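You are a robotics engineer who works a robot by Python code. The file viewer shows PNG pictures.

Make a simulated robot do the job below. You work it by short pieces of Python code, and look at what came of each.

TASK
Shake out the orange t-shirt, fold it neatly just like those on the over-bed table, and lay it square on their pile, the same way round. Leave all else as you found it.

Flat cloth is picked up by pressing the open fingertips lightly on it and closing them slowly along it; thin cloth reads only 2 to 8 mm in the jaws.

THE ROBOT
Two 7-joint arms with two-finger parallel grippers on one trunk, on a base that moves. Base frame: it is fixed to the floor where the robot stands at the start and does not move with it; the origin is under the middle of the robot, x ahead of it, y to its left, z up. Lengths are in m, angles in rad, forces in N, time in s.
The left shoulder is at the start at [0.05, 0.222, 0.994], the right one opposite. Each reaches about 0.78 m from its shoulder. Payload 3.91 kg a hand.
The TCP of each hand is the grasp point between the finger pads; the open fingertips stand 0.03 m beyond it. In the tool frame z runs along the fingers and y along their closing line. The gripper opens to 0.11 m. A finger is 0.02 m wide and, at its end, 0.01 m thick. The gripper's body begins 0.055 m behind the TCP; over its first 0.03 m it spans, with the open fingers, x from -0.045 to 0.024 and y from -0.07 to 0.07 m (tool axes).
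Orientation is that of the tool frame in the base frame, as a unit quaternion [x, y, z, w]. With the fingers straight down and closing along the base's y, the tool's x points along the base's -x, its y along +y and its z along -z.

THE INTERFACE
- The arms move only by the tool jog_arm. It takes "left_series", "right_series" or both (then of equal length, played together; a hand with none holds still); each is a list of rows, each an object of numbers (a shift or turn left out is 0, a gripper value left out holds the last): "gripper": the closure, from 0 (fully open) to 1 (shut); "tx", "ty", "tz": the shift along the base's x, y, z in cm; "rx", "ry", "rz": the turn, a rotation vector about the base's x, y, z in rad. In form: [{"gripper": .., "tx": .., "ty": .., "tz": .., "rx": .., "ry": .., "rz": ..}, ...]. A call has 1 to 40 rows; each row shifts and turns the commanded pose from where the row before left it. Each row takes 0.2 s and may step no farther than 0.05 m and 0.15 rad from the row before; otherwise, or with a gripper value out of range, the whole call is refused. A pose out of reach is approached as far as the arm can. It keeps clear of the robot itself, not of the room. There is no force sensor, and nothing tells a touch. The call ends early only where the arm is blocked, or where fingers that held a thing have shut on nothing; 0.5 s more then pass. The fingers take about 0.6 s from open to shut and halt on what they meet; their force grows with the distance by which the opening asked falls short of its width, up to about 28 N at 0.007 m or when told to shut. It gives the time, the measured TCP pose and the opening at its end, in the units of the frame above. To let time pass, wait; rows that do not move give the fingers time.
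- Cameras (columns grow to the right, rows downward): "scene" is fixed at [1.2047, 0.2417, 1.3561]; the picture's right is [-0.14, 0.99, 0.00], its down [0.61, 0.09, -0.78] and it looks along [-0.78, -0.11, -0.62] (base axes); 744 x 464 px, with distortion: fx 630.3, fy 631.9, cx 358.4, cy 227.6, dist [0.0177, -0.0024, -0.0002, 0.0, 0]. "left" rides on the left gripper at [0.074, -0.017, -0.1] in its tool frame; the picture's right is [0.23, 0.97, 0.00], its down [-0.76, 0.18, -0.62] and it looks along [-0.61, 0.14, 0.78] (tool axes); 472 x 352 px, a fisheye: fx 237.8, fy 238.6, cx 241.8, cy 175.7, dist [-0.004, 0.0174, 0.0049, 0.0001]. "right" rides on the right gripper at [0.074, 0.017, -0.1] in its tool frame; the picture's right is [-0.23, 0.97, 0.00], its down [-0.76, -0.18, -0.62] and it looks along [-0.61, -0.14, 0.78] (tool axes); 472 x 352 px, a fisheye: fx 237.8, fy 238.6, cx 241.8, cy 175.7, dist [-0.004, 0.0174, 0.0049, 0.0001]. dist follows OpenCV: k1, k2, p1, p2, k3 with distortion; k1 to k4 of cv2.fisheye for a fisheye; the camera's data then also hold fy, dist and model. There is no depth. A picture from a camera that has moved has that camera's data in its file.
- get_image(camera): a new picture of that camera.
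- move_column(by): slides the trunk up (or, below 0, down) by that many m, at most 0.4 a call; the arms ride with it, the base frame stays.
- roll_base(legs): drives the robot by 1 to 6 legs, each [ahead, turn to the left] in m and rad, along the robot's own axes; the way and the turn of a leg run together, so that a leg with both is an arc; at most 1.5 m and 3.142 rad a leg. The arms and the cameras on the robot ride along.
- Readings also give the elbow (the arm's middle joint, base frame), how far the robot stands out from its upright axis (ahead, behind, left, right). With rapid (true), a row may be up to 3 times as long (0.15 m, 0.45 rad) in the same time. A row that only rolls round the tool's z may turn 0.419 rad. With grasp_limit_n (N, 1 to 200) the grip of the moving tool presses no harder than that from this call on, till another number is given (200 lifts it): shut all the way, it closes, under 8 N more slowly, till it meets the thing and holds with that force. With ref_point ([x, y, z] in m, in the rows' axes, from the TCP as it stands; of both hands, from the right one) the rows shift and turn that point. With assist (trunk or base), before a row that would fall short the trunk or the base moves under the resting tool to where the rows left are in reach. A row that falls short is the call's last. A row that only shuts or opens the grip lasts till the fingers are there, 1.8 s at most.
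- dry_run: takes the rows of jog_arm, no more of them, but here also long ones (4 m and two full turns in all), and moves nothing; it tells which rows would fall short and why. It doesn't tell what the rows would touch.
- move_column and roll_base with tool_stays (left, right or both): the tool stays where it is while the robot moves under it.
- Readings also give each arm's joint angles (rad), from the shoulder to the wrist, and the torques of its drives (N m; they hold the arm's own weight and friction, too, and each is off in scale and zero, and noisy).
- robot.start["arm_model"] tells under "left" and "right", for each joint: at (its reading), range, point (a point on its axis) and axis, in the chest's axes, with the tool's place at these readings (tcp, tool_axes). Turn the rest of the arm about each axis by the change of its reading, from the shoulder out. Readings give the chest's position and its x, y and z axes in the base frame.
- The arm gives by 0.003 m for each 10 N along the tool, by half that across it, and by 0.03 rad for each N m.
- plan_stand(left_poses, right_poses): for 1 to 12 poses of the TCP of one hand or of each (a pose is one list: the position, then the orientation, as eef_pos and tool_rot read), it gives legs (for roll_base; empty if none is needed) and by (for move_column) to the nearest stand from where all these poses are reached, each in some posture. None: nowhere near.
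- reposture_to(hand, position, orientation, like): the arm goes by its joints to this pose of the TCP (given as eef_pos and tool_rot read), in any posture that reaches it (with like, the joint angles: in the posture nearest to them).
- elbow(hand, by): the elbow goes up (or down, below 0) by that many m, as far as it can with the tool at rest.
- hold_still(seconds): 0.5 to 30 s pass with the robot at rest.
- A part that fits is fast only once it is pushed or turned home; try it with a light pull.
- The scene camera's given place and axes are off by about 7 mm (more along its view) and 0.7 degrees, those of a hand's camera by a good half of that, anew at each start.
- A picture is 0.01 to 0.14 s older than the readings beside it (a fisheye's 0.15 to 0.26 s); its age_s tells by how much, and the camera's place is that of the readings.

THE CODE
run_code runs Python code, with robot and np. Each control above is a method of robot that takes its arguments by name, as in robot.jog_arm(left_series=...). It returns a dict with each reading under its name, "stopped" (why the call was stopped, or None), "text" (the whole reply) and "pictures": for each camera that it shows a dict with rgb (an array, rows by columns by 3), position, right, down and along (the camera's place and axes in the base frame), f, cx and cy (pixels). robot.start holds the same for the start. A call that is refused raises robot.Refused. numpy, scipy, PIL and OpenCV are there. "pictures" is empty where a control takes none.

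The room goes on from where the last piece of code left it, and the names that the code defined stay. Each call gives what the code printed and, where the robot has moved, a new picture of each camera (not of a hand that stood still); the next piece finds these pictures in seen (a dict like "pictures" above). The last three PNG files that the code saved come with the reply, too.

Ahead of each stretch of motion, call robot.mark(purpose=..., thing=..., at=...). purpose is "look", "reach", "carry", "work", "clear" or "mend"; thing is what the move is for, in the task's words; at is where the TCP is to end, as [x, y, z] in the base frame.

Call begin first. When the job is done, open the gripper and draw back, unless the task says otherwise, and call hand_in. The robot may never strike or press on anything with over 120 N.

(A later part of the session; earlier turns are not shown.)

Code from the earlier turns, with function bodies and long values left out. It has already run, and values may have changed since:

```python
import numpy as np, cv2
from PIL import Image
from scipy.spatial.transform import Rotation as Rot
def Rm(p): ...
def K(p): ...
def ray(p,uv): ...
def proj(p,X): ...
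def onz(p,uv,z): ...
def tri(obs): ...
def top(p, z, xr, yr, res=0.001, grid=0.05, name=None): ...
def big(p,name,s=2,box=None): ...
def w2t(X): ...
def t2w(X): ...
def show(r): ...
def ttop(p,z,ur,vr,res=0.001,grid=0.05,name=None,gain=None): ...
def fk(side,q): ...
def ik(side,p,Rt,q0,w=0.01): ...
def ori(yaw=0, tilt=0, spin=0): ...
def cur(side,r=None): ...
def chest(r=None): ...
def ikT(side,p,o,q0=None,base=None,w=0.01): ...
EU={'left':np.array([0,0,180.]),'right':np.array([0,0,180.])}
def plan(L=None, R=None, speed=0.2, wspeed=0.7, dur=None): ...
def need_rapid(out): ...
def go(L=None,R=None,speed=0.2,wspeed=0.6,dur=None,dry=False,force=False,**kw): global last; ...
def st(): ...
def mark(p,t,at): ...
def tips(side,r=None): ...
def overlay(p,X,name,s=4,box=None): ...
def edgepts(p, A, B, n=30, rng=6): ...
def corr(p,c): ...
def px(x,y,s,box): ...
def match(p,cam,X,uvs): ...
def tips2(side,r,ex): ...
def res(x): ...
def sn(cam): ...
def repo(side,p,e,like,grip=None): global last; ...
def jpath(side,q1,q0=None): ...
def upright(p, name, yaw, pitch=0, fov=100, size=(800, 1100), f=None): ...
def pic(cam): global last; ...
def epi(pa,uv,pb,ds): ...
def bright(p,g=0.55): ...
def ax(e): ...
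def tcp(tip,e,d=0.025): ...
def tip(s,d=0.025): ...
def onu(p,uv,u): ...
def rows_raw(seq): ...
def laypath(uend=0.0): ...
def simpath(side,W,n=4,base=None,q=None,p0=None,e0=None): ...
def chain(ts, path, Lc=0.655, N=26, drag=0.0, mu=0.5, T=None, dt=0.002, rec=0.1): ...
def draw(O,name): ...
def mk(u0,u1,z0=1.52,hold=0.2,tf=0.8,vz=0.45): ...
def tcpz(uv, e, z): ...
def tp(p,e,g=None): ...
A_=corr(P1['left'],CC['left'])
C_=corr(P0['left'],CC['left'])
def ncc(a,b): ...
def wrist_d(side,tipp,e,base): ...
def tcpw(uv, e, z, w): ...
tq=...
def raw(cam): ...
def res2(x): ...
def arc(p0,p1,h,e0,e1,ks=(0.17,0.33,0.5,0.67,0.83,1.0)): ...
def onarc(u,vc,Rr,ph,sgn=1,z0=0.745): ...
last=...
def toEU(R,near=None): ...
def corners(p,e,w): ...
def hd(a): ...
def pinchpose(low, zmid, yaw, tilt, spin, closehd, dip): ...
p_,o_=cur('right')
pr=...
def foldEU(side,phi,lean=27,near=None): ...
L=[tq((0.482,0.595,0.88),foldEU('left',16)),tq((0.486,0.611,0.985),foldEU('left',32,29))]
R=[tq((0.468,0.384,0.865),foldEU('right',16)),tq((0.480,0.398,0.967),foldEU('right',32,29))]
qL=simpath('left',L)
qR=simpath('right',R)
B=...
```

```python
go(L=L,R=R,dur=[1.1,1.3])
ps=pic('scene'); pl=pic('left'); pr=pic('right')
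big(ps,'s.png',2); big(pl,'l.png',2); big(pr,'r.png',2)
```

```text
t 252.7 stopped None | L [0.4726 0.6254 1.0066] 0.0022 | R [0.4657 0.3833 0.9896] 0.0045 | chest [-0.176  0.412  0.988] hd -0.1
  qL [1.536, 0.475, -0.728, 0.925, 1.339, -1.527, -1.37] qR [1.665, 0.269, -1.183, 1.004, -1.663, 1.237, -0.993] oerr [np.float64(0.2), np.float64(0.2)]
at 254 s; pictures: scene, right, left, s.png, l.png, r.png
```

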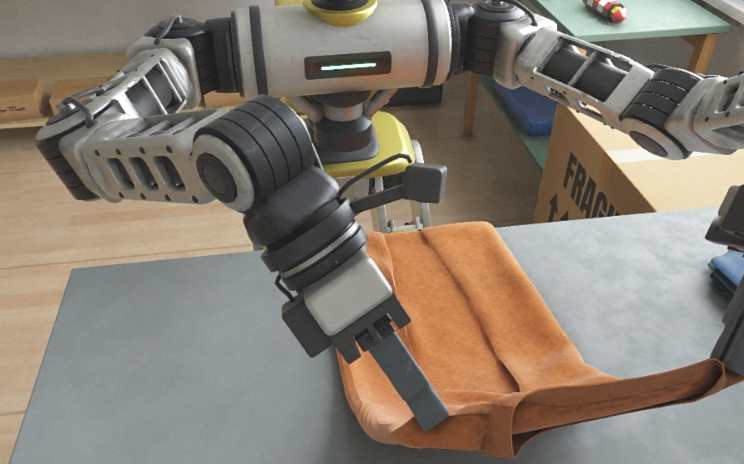

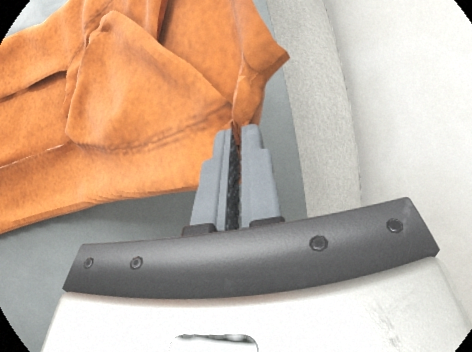

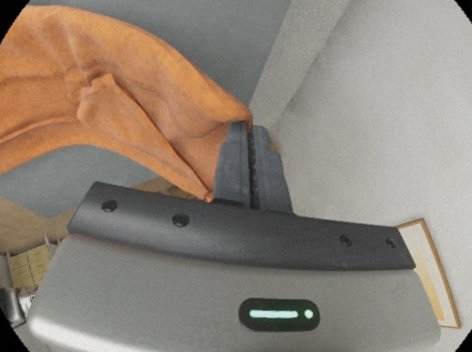

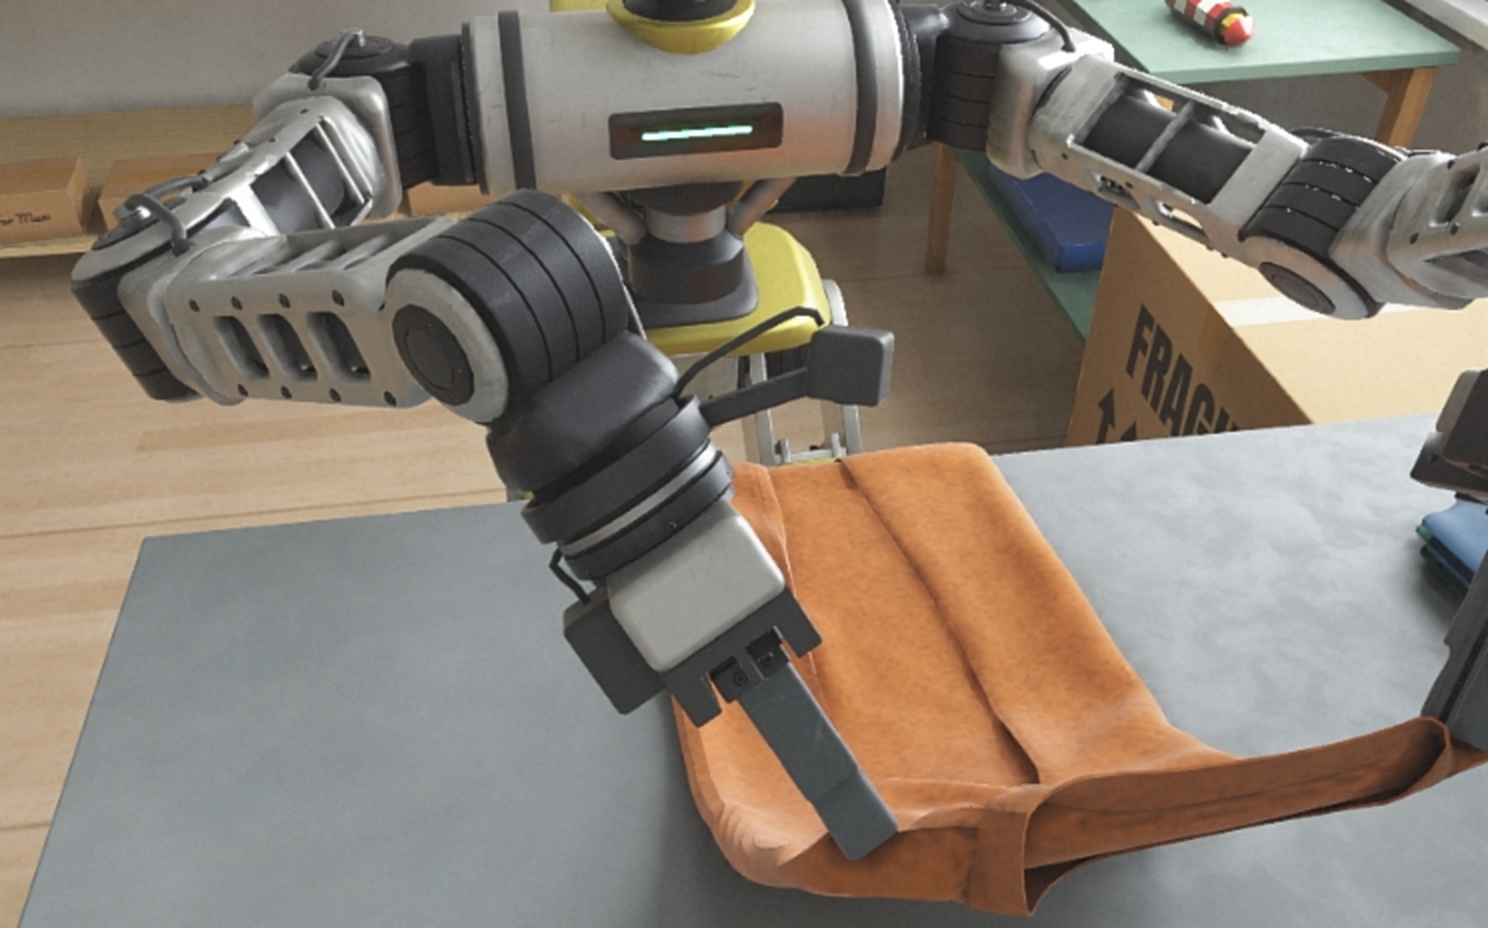

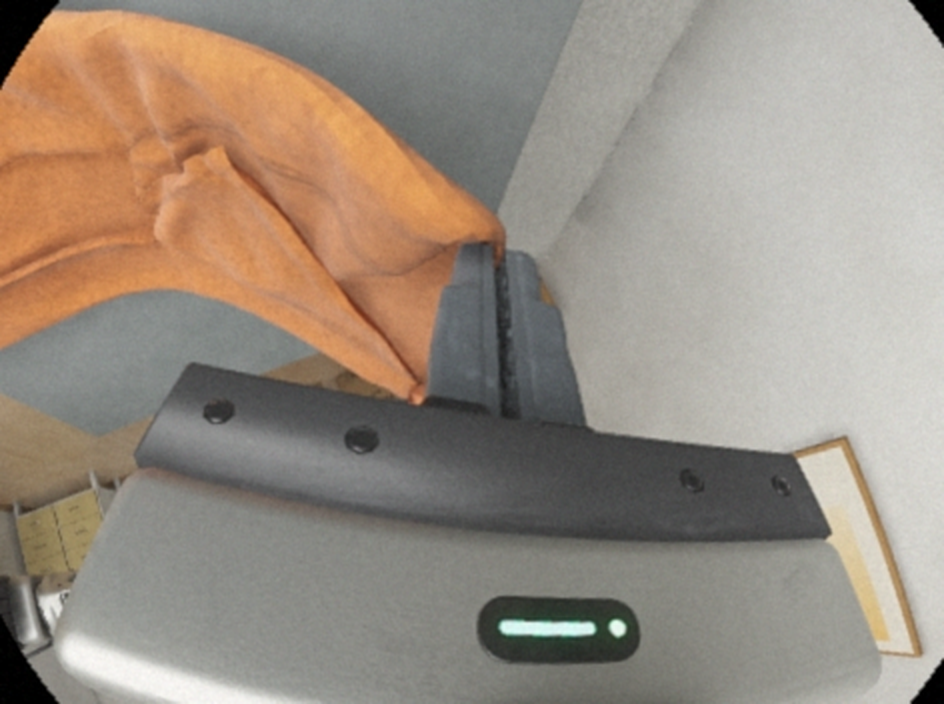

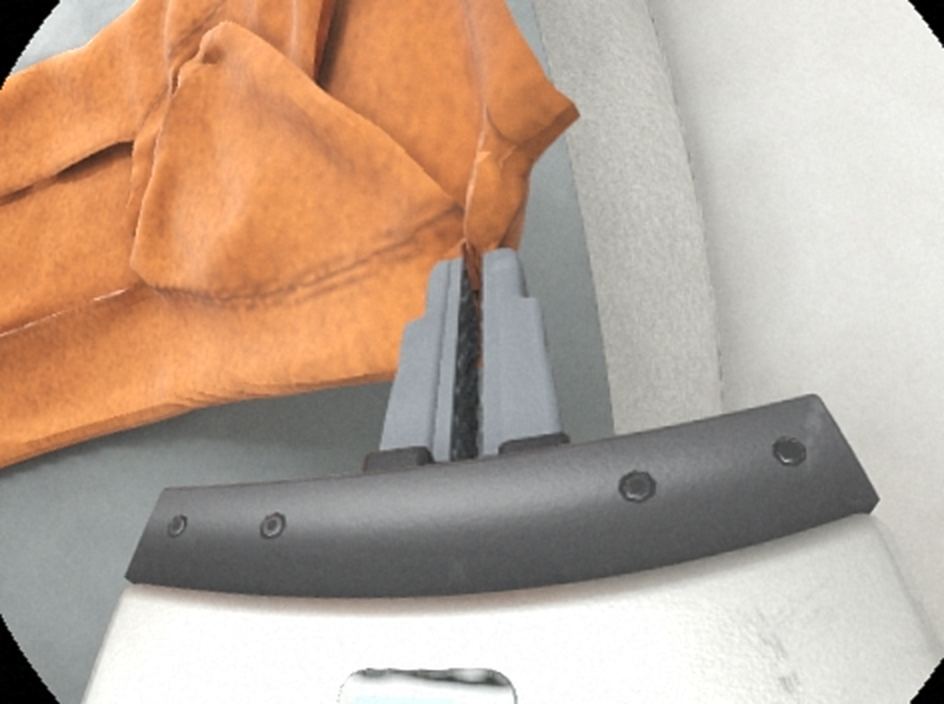

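```python
a=ttop(ps,0.746,(-0.1,0.45),(0.25,0.75),res=0.0008)
b=ttop(pr,0.746,(-0.1,0.45),(0.25,0.75),res=0.0008)
c=ttop(pl,0.746,(-0.1,0.45),(0.25,0.75),res=0.0008)
Image.fromarray(np.hstack([a,b,c])).save('c.png')
big(ps,'a.png',6,(350,200,530,300))
# underarm point of the right sleeve (was 0.24 below the right grip along the cloth)
print(w2t(tri([(pl,(160/2-.5,240/2-.5)),(pr,(133/2-.5,272/2-.5))])[0]),tri([(pl,(160/2-.5,240/2-.5)),(pr,(133/2-.5,272/2-.5))])[1])
print(w2t(tri([(pl,(222/2-.5,147/2-.5)),(pr,(222/2-.5,22/2-.5))])[0]),tri([(pl,(222/2-.5,147/2-.5)),(pr,(222/2-.5,22/2-.5))])[1])
```

```text
[0.33249832 0.4542759  0.79459593] [array([-1.7,  1.1]), array([ 2.3, -0.4])]
[0.41025351 0.57498592 0.85624658] [array([-0.2,  0.1]), array([0.2, 0. ])]
at 254 s; pictures: c.png, a.png
```

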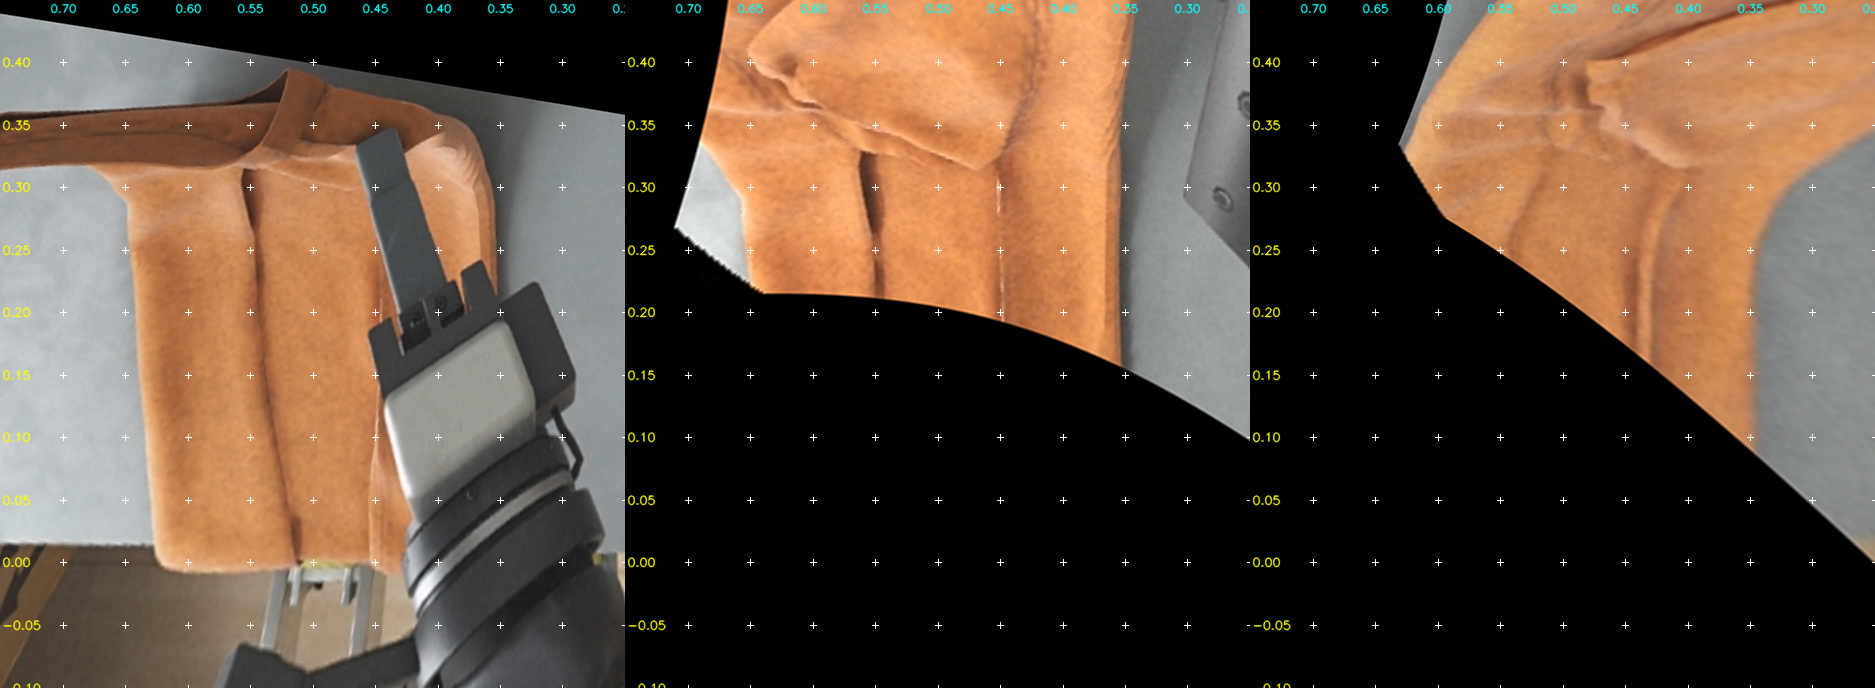

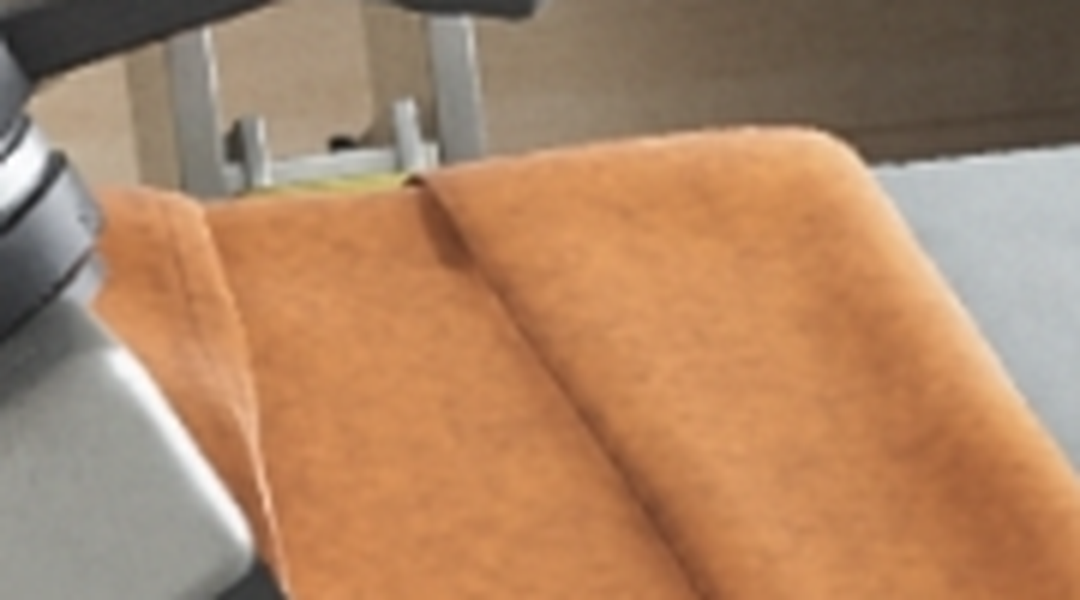

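```python
L=[tq((0.486,0.609,1.022),foldEU('left',36,30))]
R=[tq((0.480,0.396,1.006),foldEU('right',36,30))]
go(L=L,R=R,dur=[0.8])
ps=pic('scene'); pl=pic('left'); pr=pic('right')
a=ttop(ps,0.746,(-0.1,0.45),(0.25,0.75),res=0.0008,name='c.png')
big(ps,'a.png',5,(320,190,540,300))
```

```text
t 255.1 stopped None | L [0.4707 0.624  1.0435] 0.0022 | R [0.4645 0.3818 1.0263] 0.0045 | chest [-0.176  0.412  0.988] hd -0.1
  qL [1.581, 0.475, -0.705, 0.937, 1.332, -1.522, -1.372] qR [1.707, 0.286, -1.161, 1.03, -1.672, 1.22, -0.997] oerr [np.float64(0.2), np.float64(0.3)]
at 256 s; pictures: scene, right, left, c.png, a.png
```

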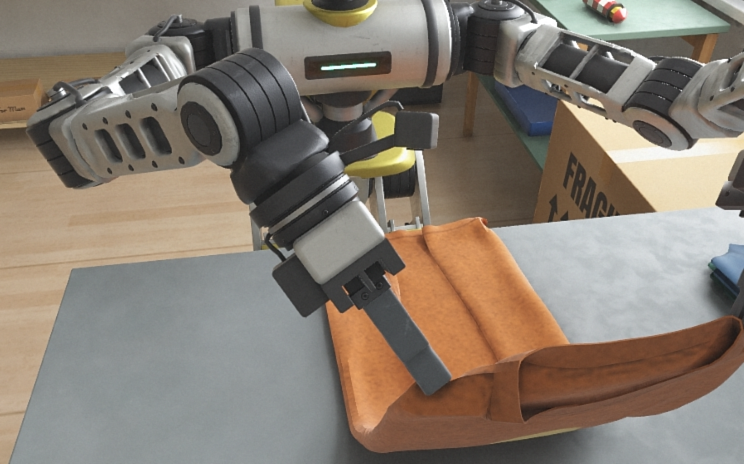

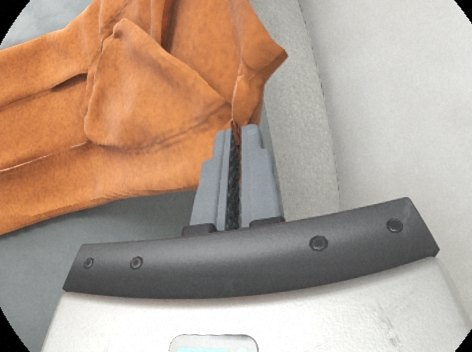

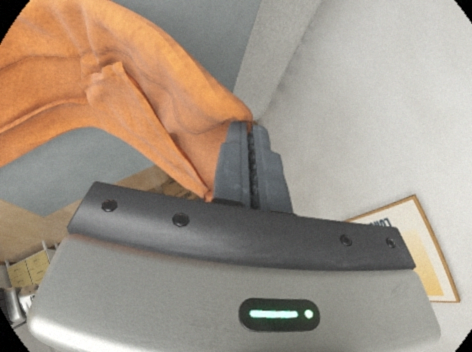

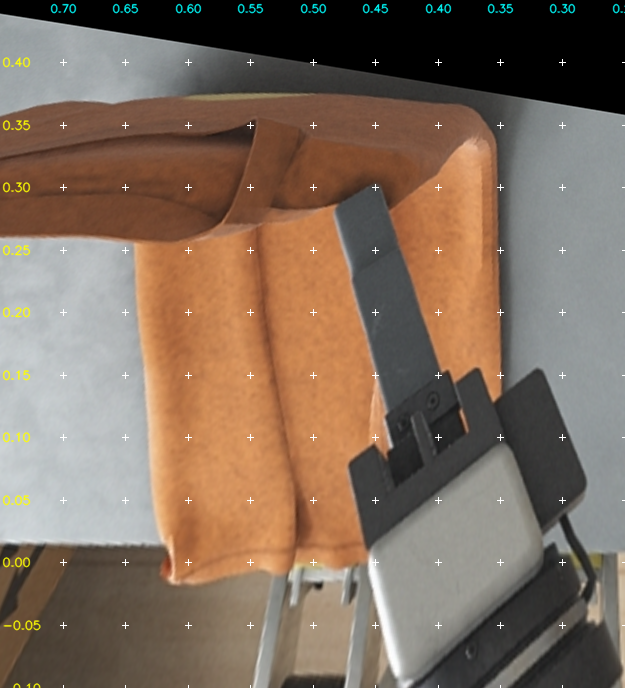

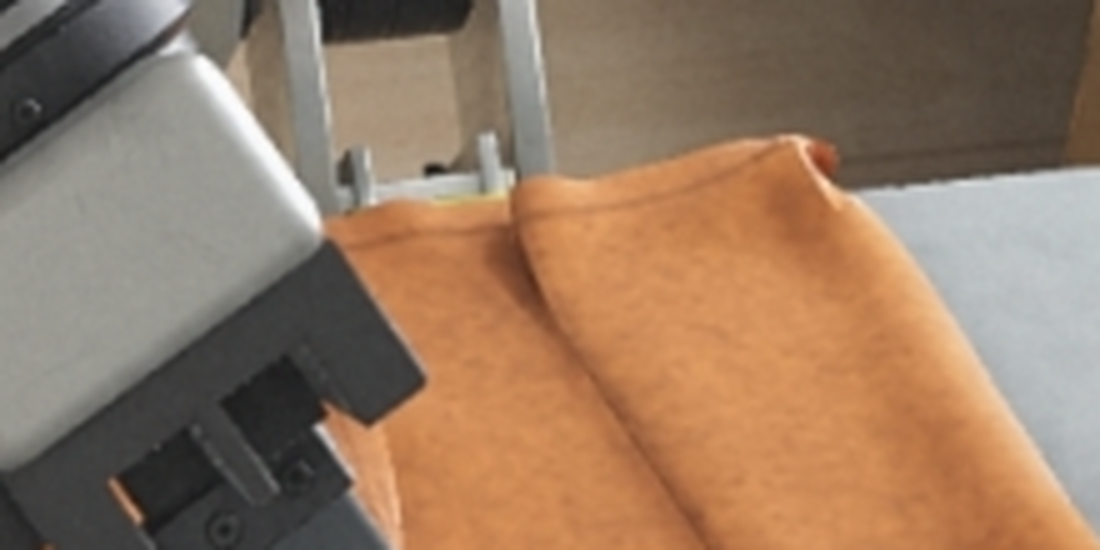

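```python
last=robot.roll_base(legs=[[-0.25,0.0]]); st()
print(tip('left',0.03),tip('right',0.03))
ps=pic('scene'); pl=pic('left'); pr=pic('right')
big(ps,'s.png',2); big(pl,'l.png',2); big(pr,'r.png',2)
```

```text
t 257.9 stopped None | L [0.2232 0.6262 1.0432] 0.0022 | R [0.2189 0.3839 1.0264] 0.0045 | chest [-0.422  0.411  0.988] hd 0.6
  qL [1.581, 0.475, -0.705, 0.939, 1.332, -1.522, -1.37] qR [1.707, 0.284, -1.161, 1.026, -1.672, 1.22, -1.0] oerr [np.float64(0.6), np.float64(0.4)]
[0.23870994 0.61129383 1.02222274] [0.23428258 0.39897106 1.00549882]
at 260 s; pictures: scene, right, left, s.png, l.png, r.png
```

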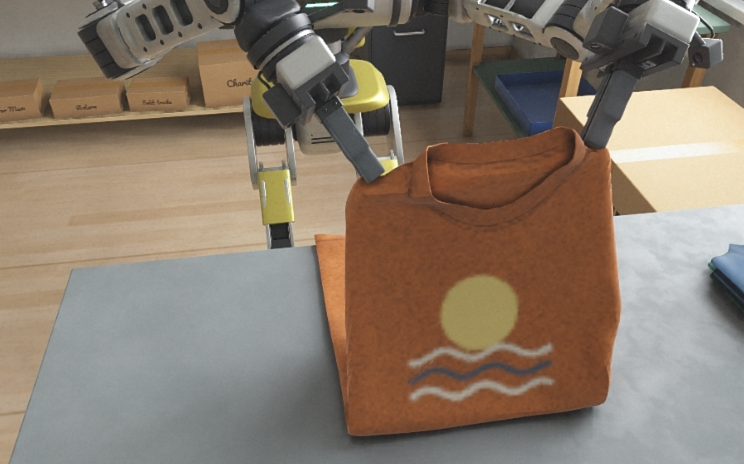

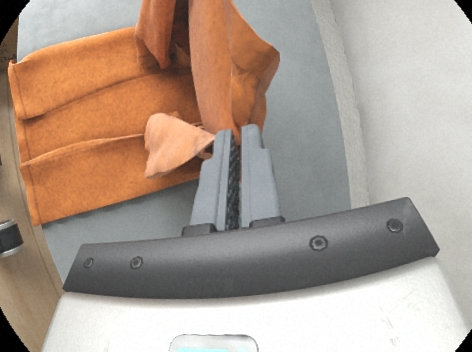

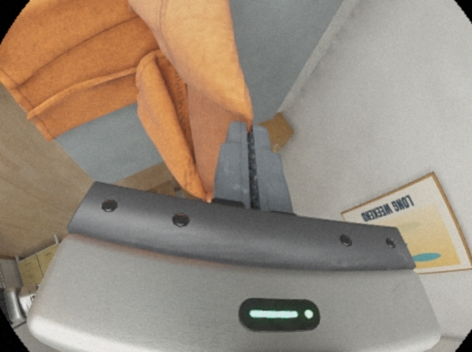

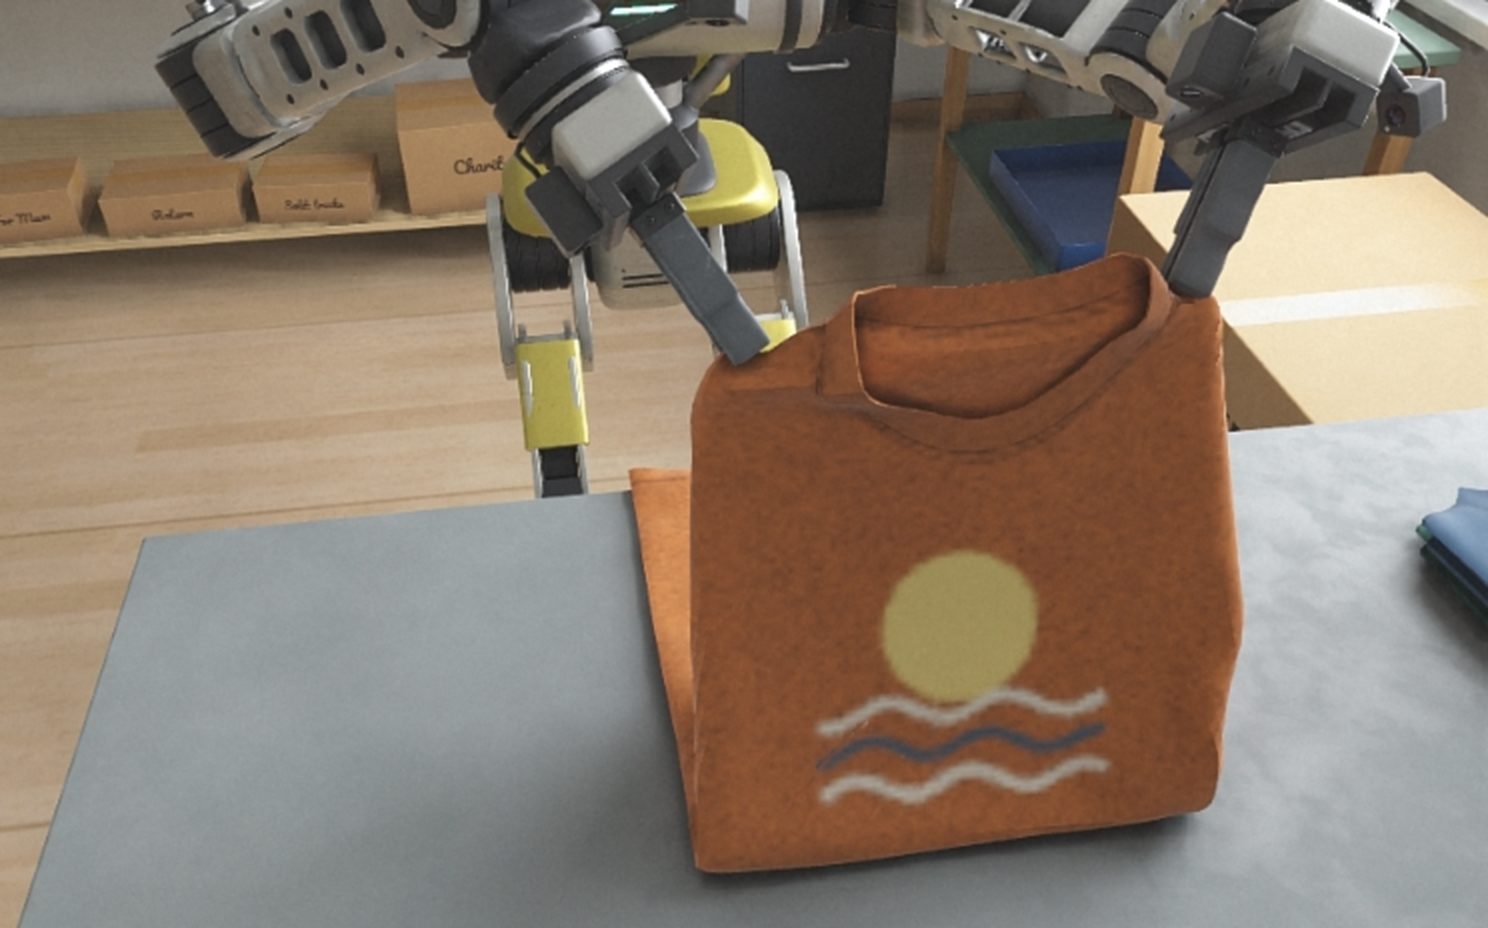

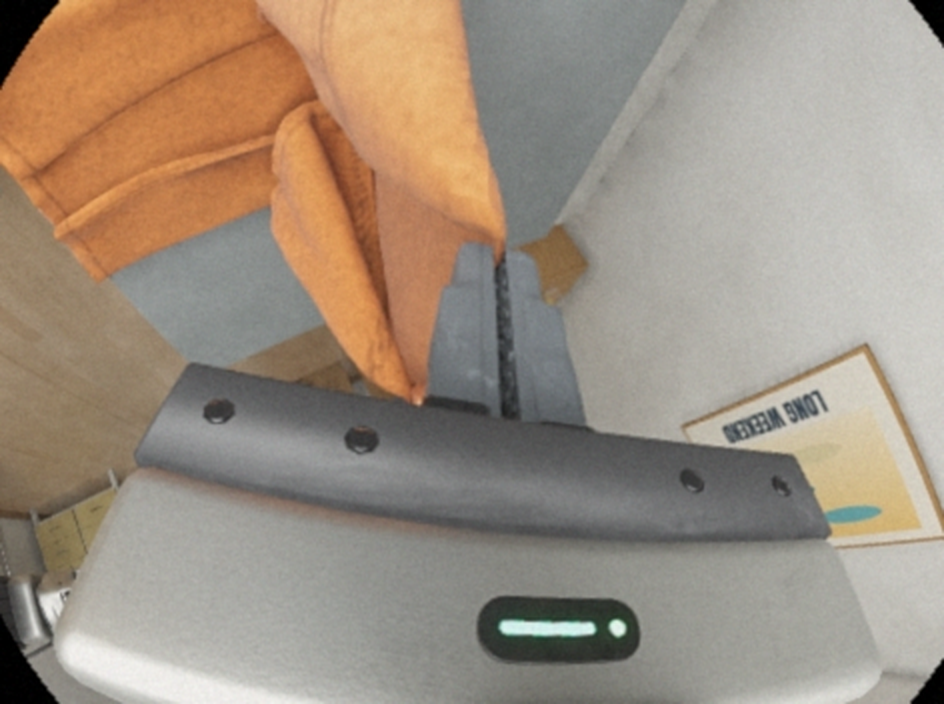

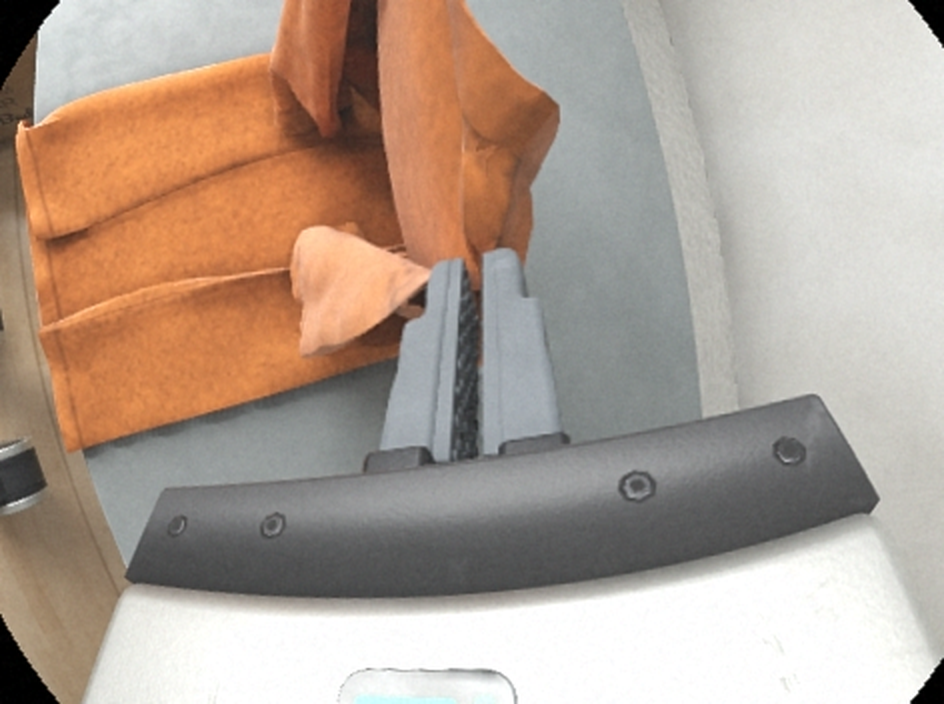

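```python
a=ttop(ps,0.746,(-0.1,0.45),(0.25,0.75),res=0.0008)
b=ttop(pr,0.746,(-0.1,0.45),(0.25,0.75),res=0.0008)
c=ttop(pl,0.746,(-0.1,0.45),(0.25,0.75),res=0.0008)
Image.fromarray(np.hstack([a,b,c])).save('c.png')
def T2(pa,a,pb,b,s=2):
    r=tri([(pa,(a[0]/s-.5,a[1]/s-.5)),(pb,(b[0]/s-.5,b[1]/s-.5))]); return np.round(w2t(r[0]),3),r[1]
print(T2(pl,(272,222),pr,(303,355)))
print(T2(pl,(277,135),pr,(297,240)))
print(T2(pl,(315,100),pr,(350,226)))
print('hem R',T2(pl,(98,282),pr,(68,452)),T2(ps,(630,468),pr,(68,452)))
big(pr,'a.png',5,(0,0,236,240))
```

```text
(array([0.195, 0.378, 0.793]), [array([ 1.7, -0.5]), array([-2.2,  0.4])])
(array([0.215, 0.463, 0.773]), [array([-0.3,  0.1]), array([ 0.4, -0.1])])
(array([0.26 , 0.47 , 0.754]), [array([ 2.3, -0.3]), array([-2.3,  0.5])])
hem R (array([-0.004,  0.352,  0.751]), [array([-1.6,  1.4]), array([ 2.5, -0.6])]) (array([-0.009,  0.351,  0.752]), [array([0.5, 0.1]), array([0. , 0.5])])
at 260 s; pictures: c.png, a.png
```

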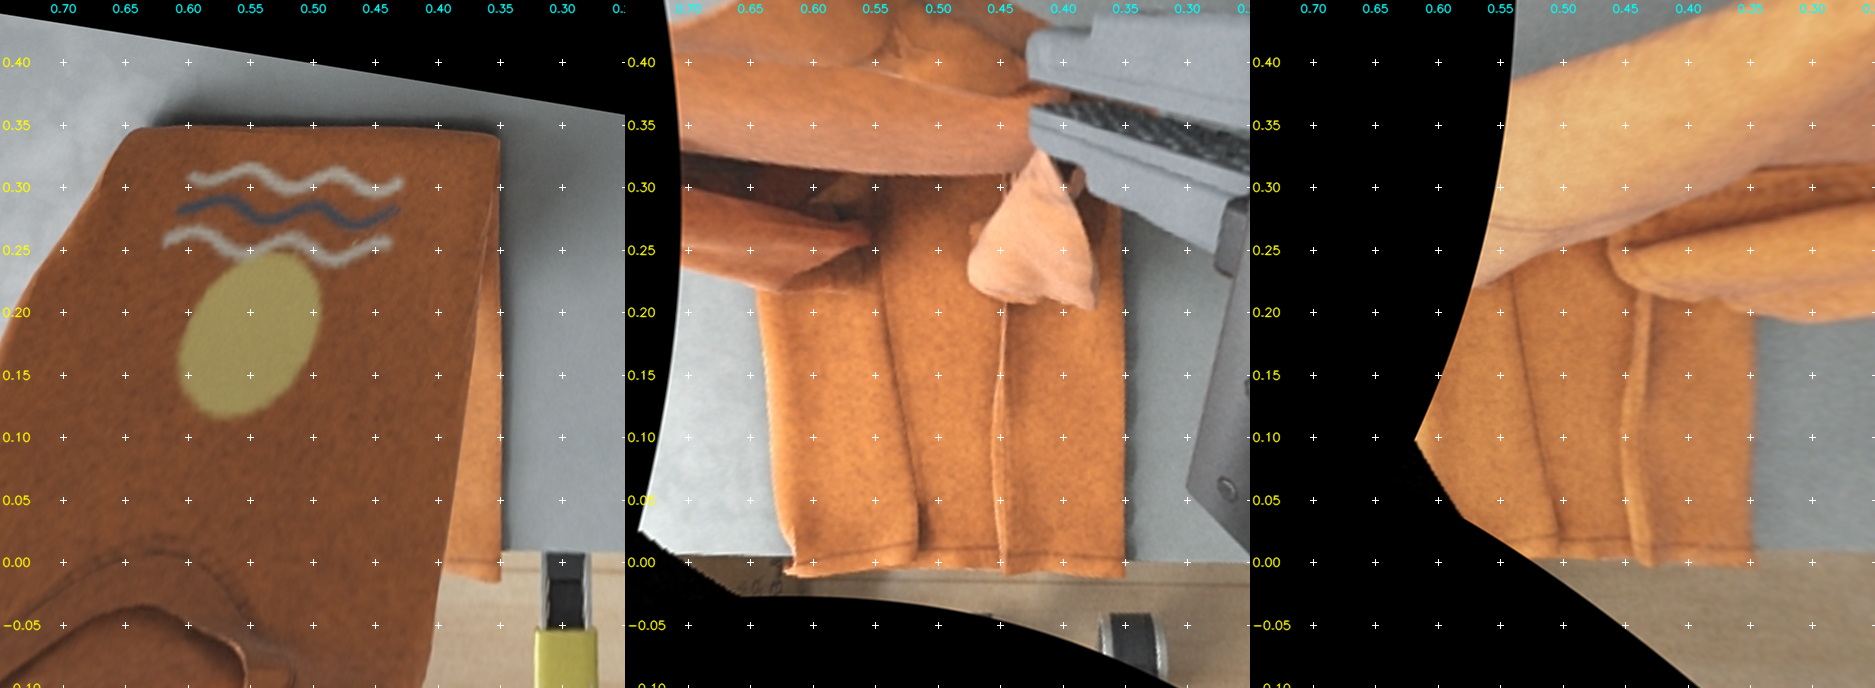

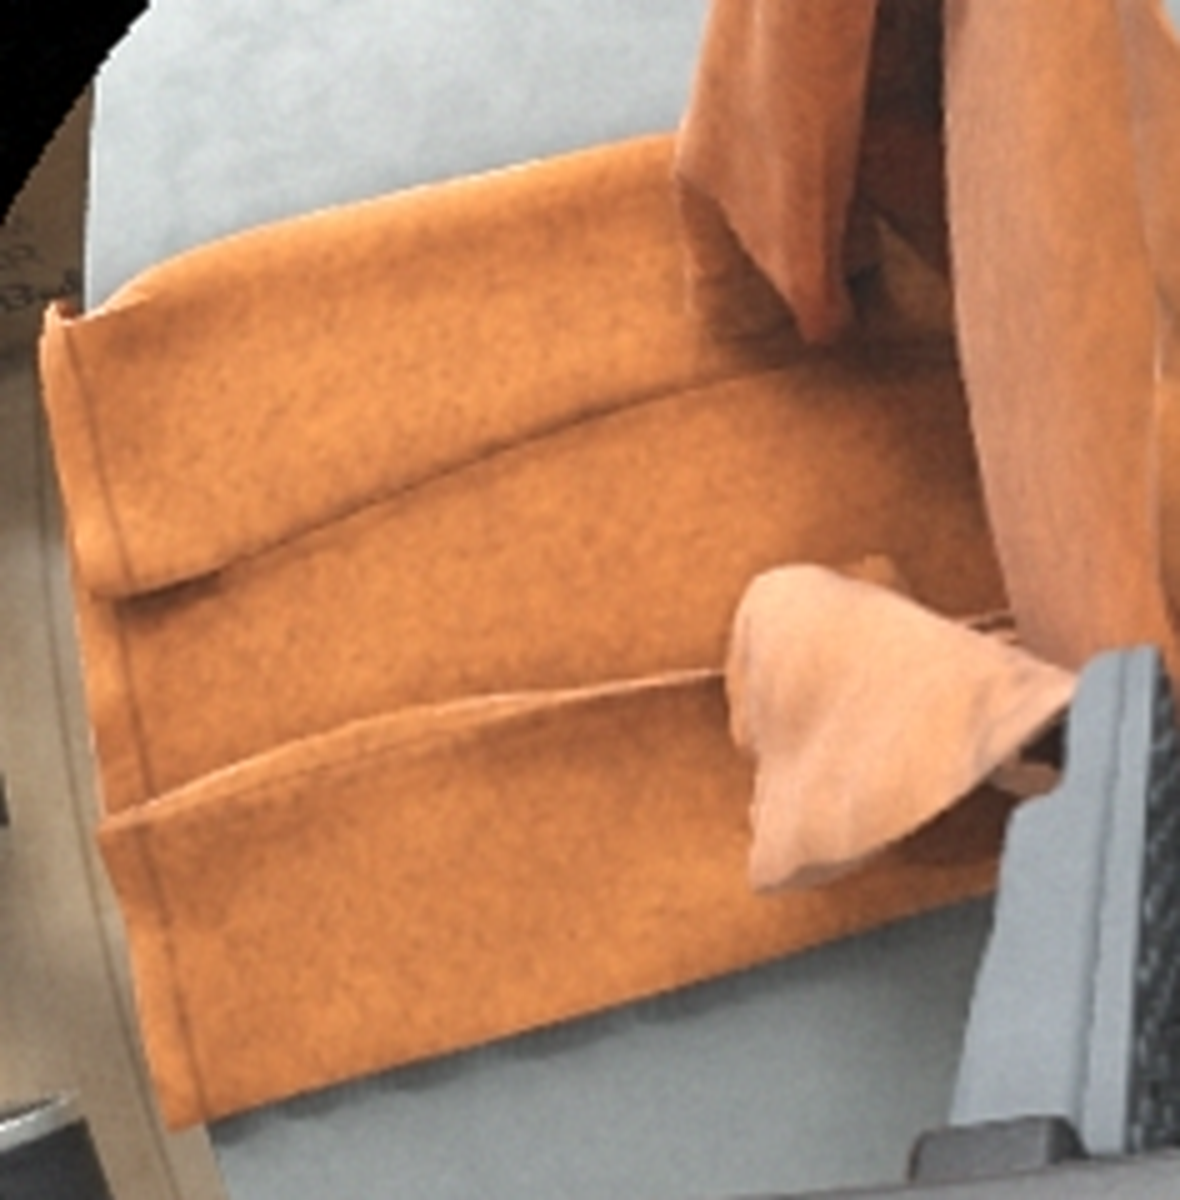

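```python
G={k:v for k,v in globals().items() if isinstance(v,dict) and 'rgb' in v and 'position' in v}
c0=t2w((0.2,1.0,0.77))
for k,v in G.items():
    try:
        uv=proj(v,c0)[0]; d=np.dot(c0-np.array(v['position']),v['along'])
        H,W=v['rgb'].shape[:2]
        if d>0 and 0<uv[0]<W and 0<uv[1]<H: print(k,np.round(w2t(v['position']),2),uv.round(0),round(np.linalg.norm(c0-v['position']),2))
    except Exception as e: print(k,e)
big(ps,'a.png',12,(694,230,744,320))
```

```text
A_ [0.01 0.72 1.27] [335. 126.] 0.6
B_ [0.34 0.74 1.05] [  5. 238.] 0.41
C_ [-0.14  0.64  1.12] [404. 188.] 0.6
at 260 s; pictures: a.png
```

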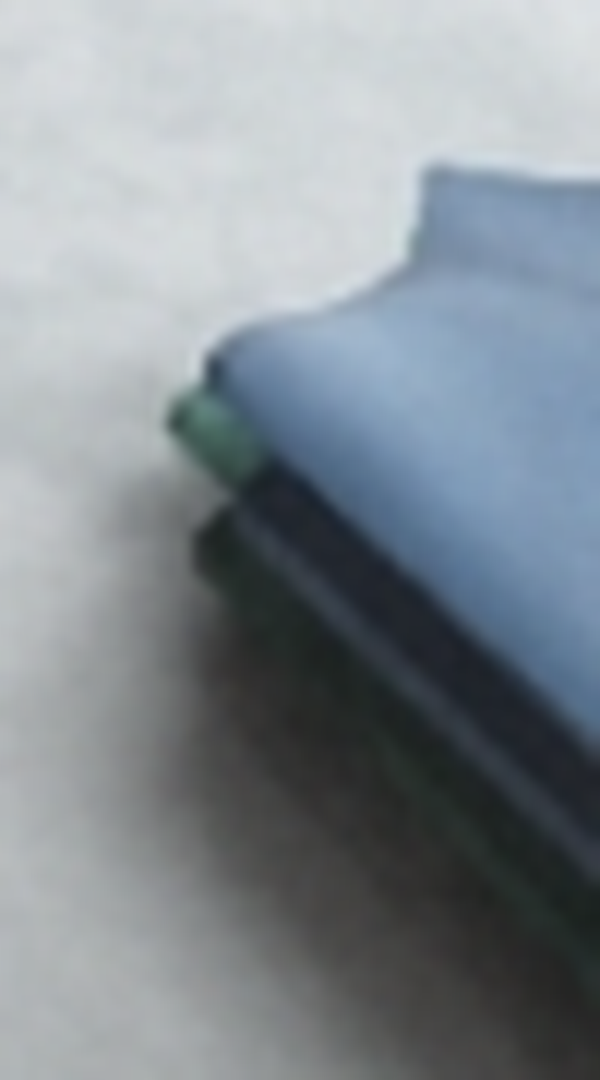

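```python
ims=[ttop(G[k],0.768,(0.05,0.55),(0.8,1.25),res=0.0008) for k in ('A_','B_','C_')]
Image.fromarray(np.hstack(ims)).save('c.png')
big(C_,'a.png',6,(330,100,472,260)); big(A_,'b.png',6,(260,30,430,200))
```

```text
at 260 s; pictures: c.png, a.png, b.png
```

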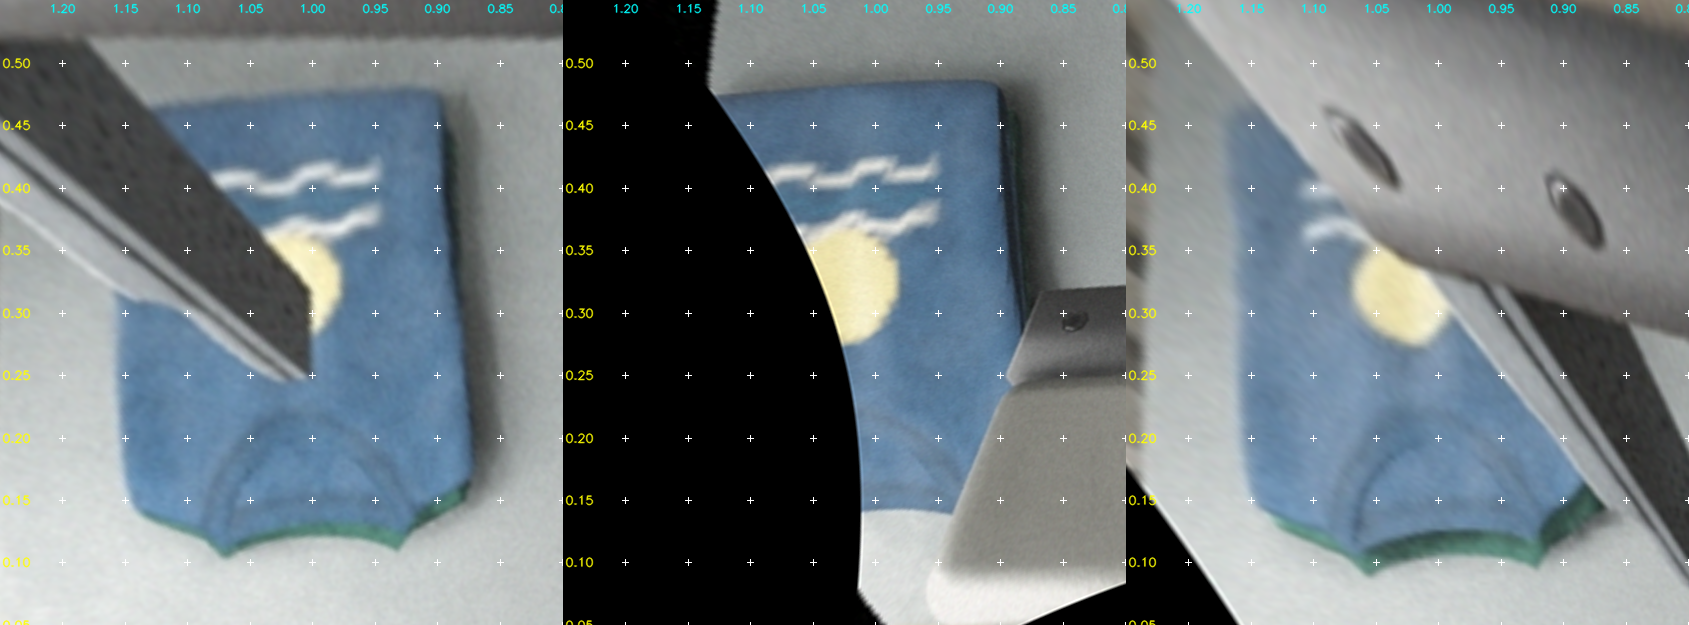

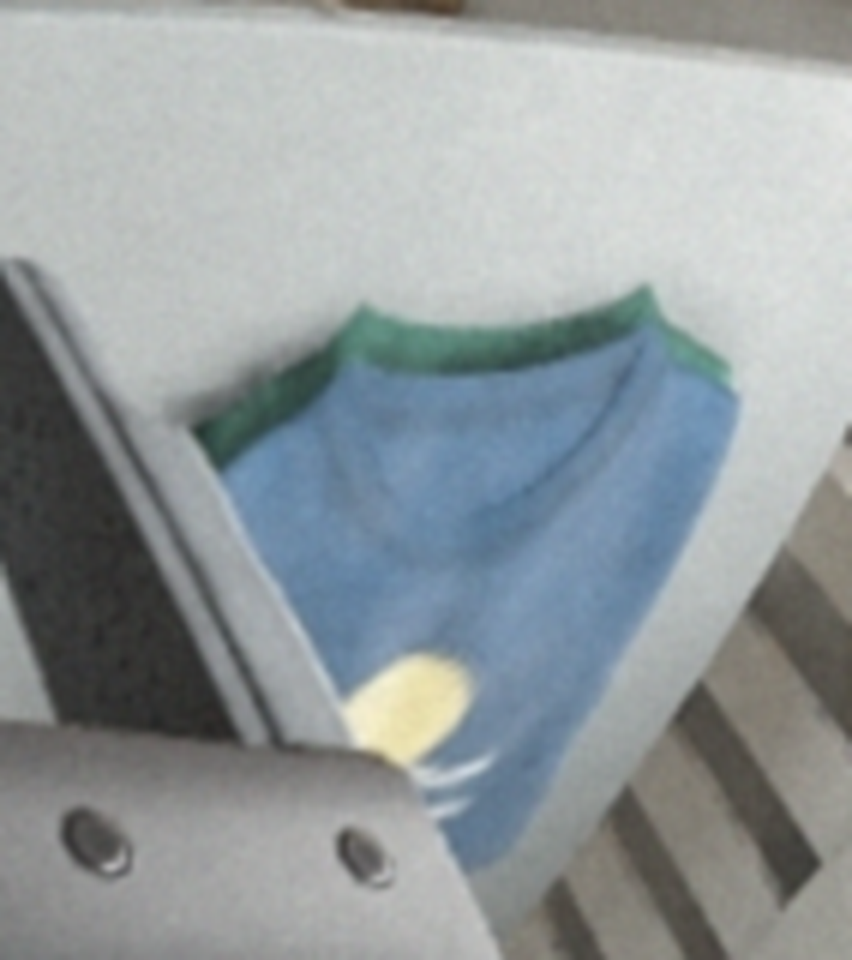

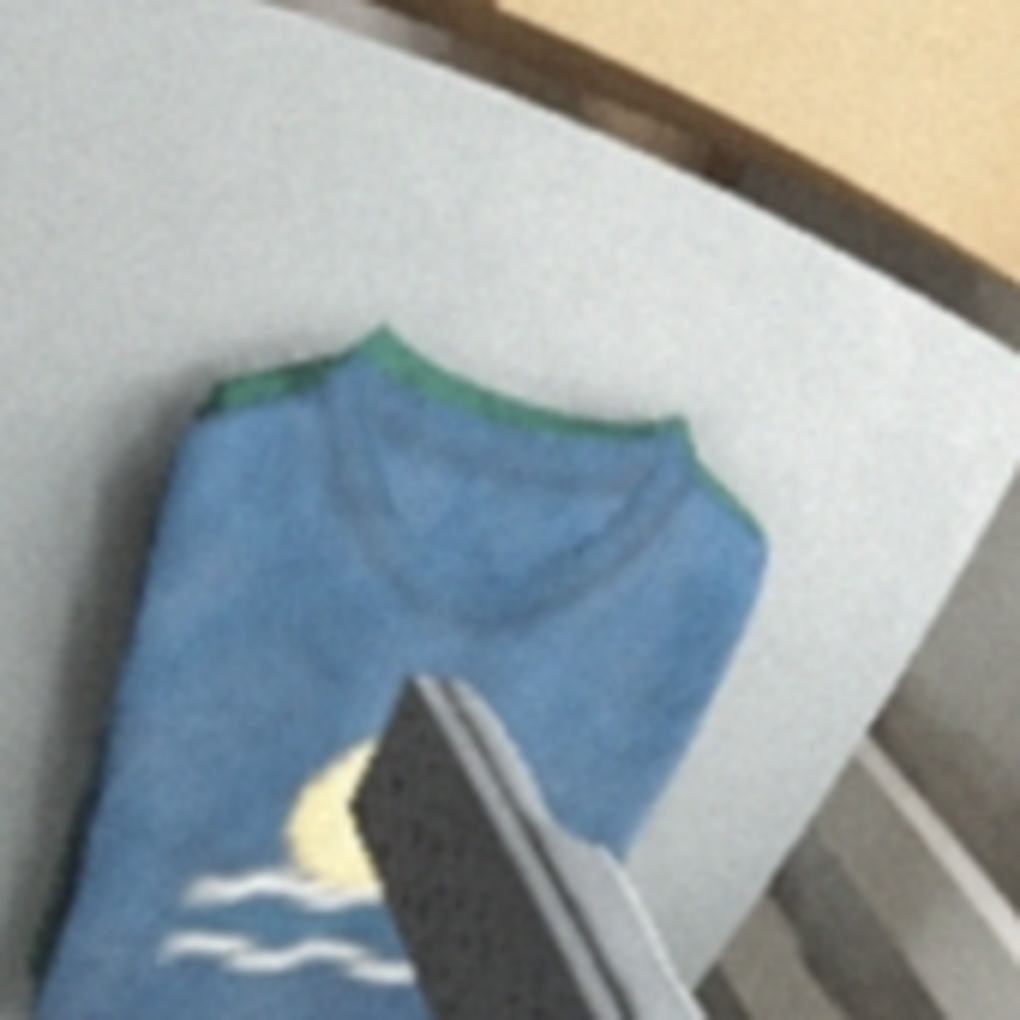

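```python
L=[tq((0.150,0.606,0.975),foldEU('left',48,31)),tq((0.068,0.601,0.893),foldEU('left',62,32)),tq((0.025,0.598,0.82),foldEU('left',72,32)),tq((0.005,0.597,0.769),foldEU('left',78,32))]
R=[tq((0.155,0.394,0.964),foldEU('right',48,34)),tq((0.077,0.389,0.887),foldEU('right',62,38)),tq((0.036,0.386,0.818),foldEU('right',72,40)),tq((0.016,0.385,0.769),foldEU('right',78,40))]
simpath('left',L); simpath('right',R)
go(L=L,R=R,dur=[0.9,0.9,0.7,0.7],dry=True)
```

```text
left [0.131 0.621 0.992] [ 1.15  0.81 -0.57  1.74  1.34 -1.32 -1.13] 0.0 0.0 [-0.175  0.844  0.918]
left [0.046 0.617 0.905] [ 0.51  1.14 -0.38  2.25  1.11 -0.8  -1.03] 0.0 0.0 [-0.296  0.902  0.883]
left [0.001 0.614 0.828] [-0.13  1.1  -0.15  2.36  0.64 -0.44 -1.  ] 0.0 0.0 [-0.374  0.897  0.848]
left [-0.02   0.613  0.774] [-0.35  0.95 -0.15  2.29  0.45 -0.21 -1.12] 0.0 0.0 [-0.418  0.874  0.816]
right [0.137 0.377 0.981] [ 1.52  0.61 -1.17  1.73 -1.94  1.03 -0.68] 0.0 0.0 [-0.114  0.037  0.982]
right [0.056 0.371 0.898] [ 1.16  0.82 -1.19  2.2  -2.52  0.83 -0.43] 0.0 0.0 [-0.167 -0.014  0.909]
right [0.014 0.367 0.825] [ 0.35  0.65 -0.7   2.29 -2.81  0.74 -0.92] 0.0 0.0 [-0.271  0.02   0.763]
right [-0.006  0.366  0.774] [-0.01  0.49 -0.53  2.23 -2.81  0.52 -1.33] 0.0 0.0 [-0.354  0.058  0.721]
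rows 16 max step 2.8 0.06 every row is in reach
at 260 s; pictures: scene
```

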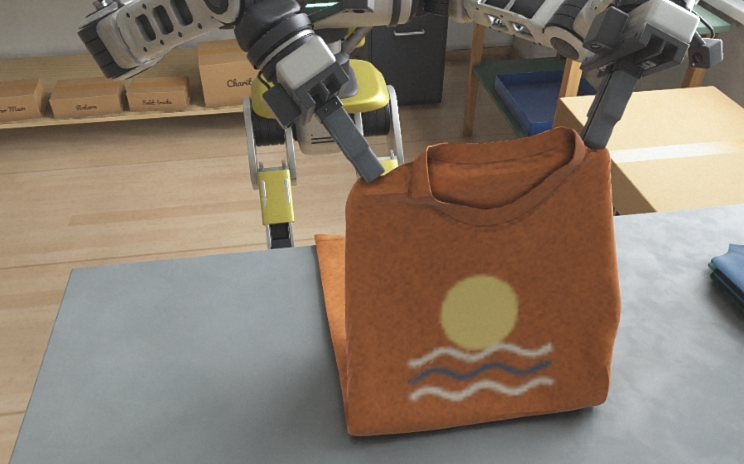

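```python
def bodyclear(p,e,w=0.0,thick=0.04):
    # least distance of the gripper body and camera to the table top (a slab u>edge, z in 0.74-thick..0.74)
    o=ori(*e); X,Y,Z=np.meshgrid(np.linspace(-0.045,0.024,6),np.linspace(-0.07,0.07,15),[-0.055,-0.07,-0.085])
    P=p+o.apply(np.c_[X.ravel(),Y.ravel(),Z.ravel()])
    X,Y,Z=np.meshgrid([0.055,0.095],[-0.037,0.037],[-0.085,-0.125]); P=np.vstack([P,p+o.apply(np.c_[X.ravel(),Y.ravel(),Z.ravel()])])
    du=(-0.0045+0.0147*P[:,1])-P[:,0]; dz=np.maximum(P[:,2]-0.74,0.74-thick-P[:,2])
    d=np.where((du<0)&(dz<0),np.maximum(du,dz),np.hypot(np.maximum(du,0),np.maximum(dz,0)))
    return round(float(d.min()),4)
R[-1]=tq((0.015,0.385,0.771),foldEU('right',78,38)); R[-2]=tq((0.036,0.386,0.82),foldEU('right',72,38))
for W in (L,R): print([bodyclear(w[0],w[1]) for w in W], bodyclear((W[-1][0]+W[-2][0])/2,(W[-1][1]+W[-2][1])/2))
mark('work','orange t-shirt (half fold)',L[-1][0])
go(L=L,R=R,dur=[0.9,0.9,0.7,0.7])
ps=pic('scene'); pl=pic('left'); pr=pic('right')
ttop(ps,0.755,(-0.1,0.45),(0.25,0.75),res=0.0008,name='c.png'); big(pl,'l.png',2); big(pr,'r.png',2)
```

```text
[0.2235, 0.1212, 0.0664, 0.0553] 0.0558
[0.2023, 0.1036, 0.0343, 0.0311] 0.0288
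t 263.4 stopped None | L [-0.0205  0.6125  0.7743] 0.0022 | R [-0.0091  0.367   0.7762] 0.0042 | chest [-0.423  0.411  0.988] hd 0.5
  qL [-0.344, 0.969, -0.166, 2.292, 0.36, -0.201, -1.025] qR [-0.044, 0.429, -0.51, 2.255, -2.864, 0.565, -1.347] oerr [np.float64(0.3), np.float64(0.1)]
at 263 s; pictures: scene, right, left, c.png, l.png, r.png
```

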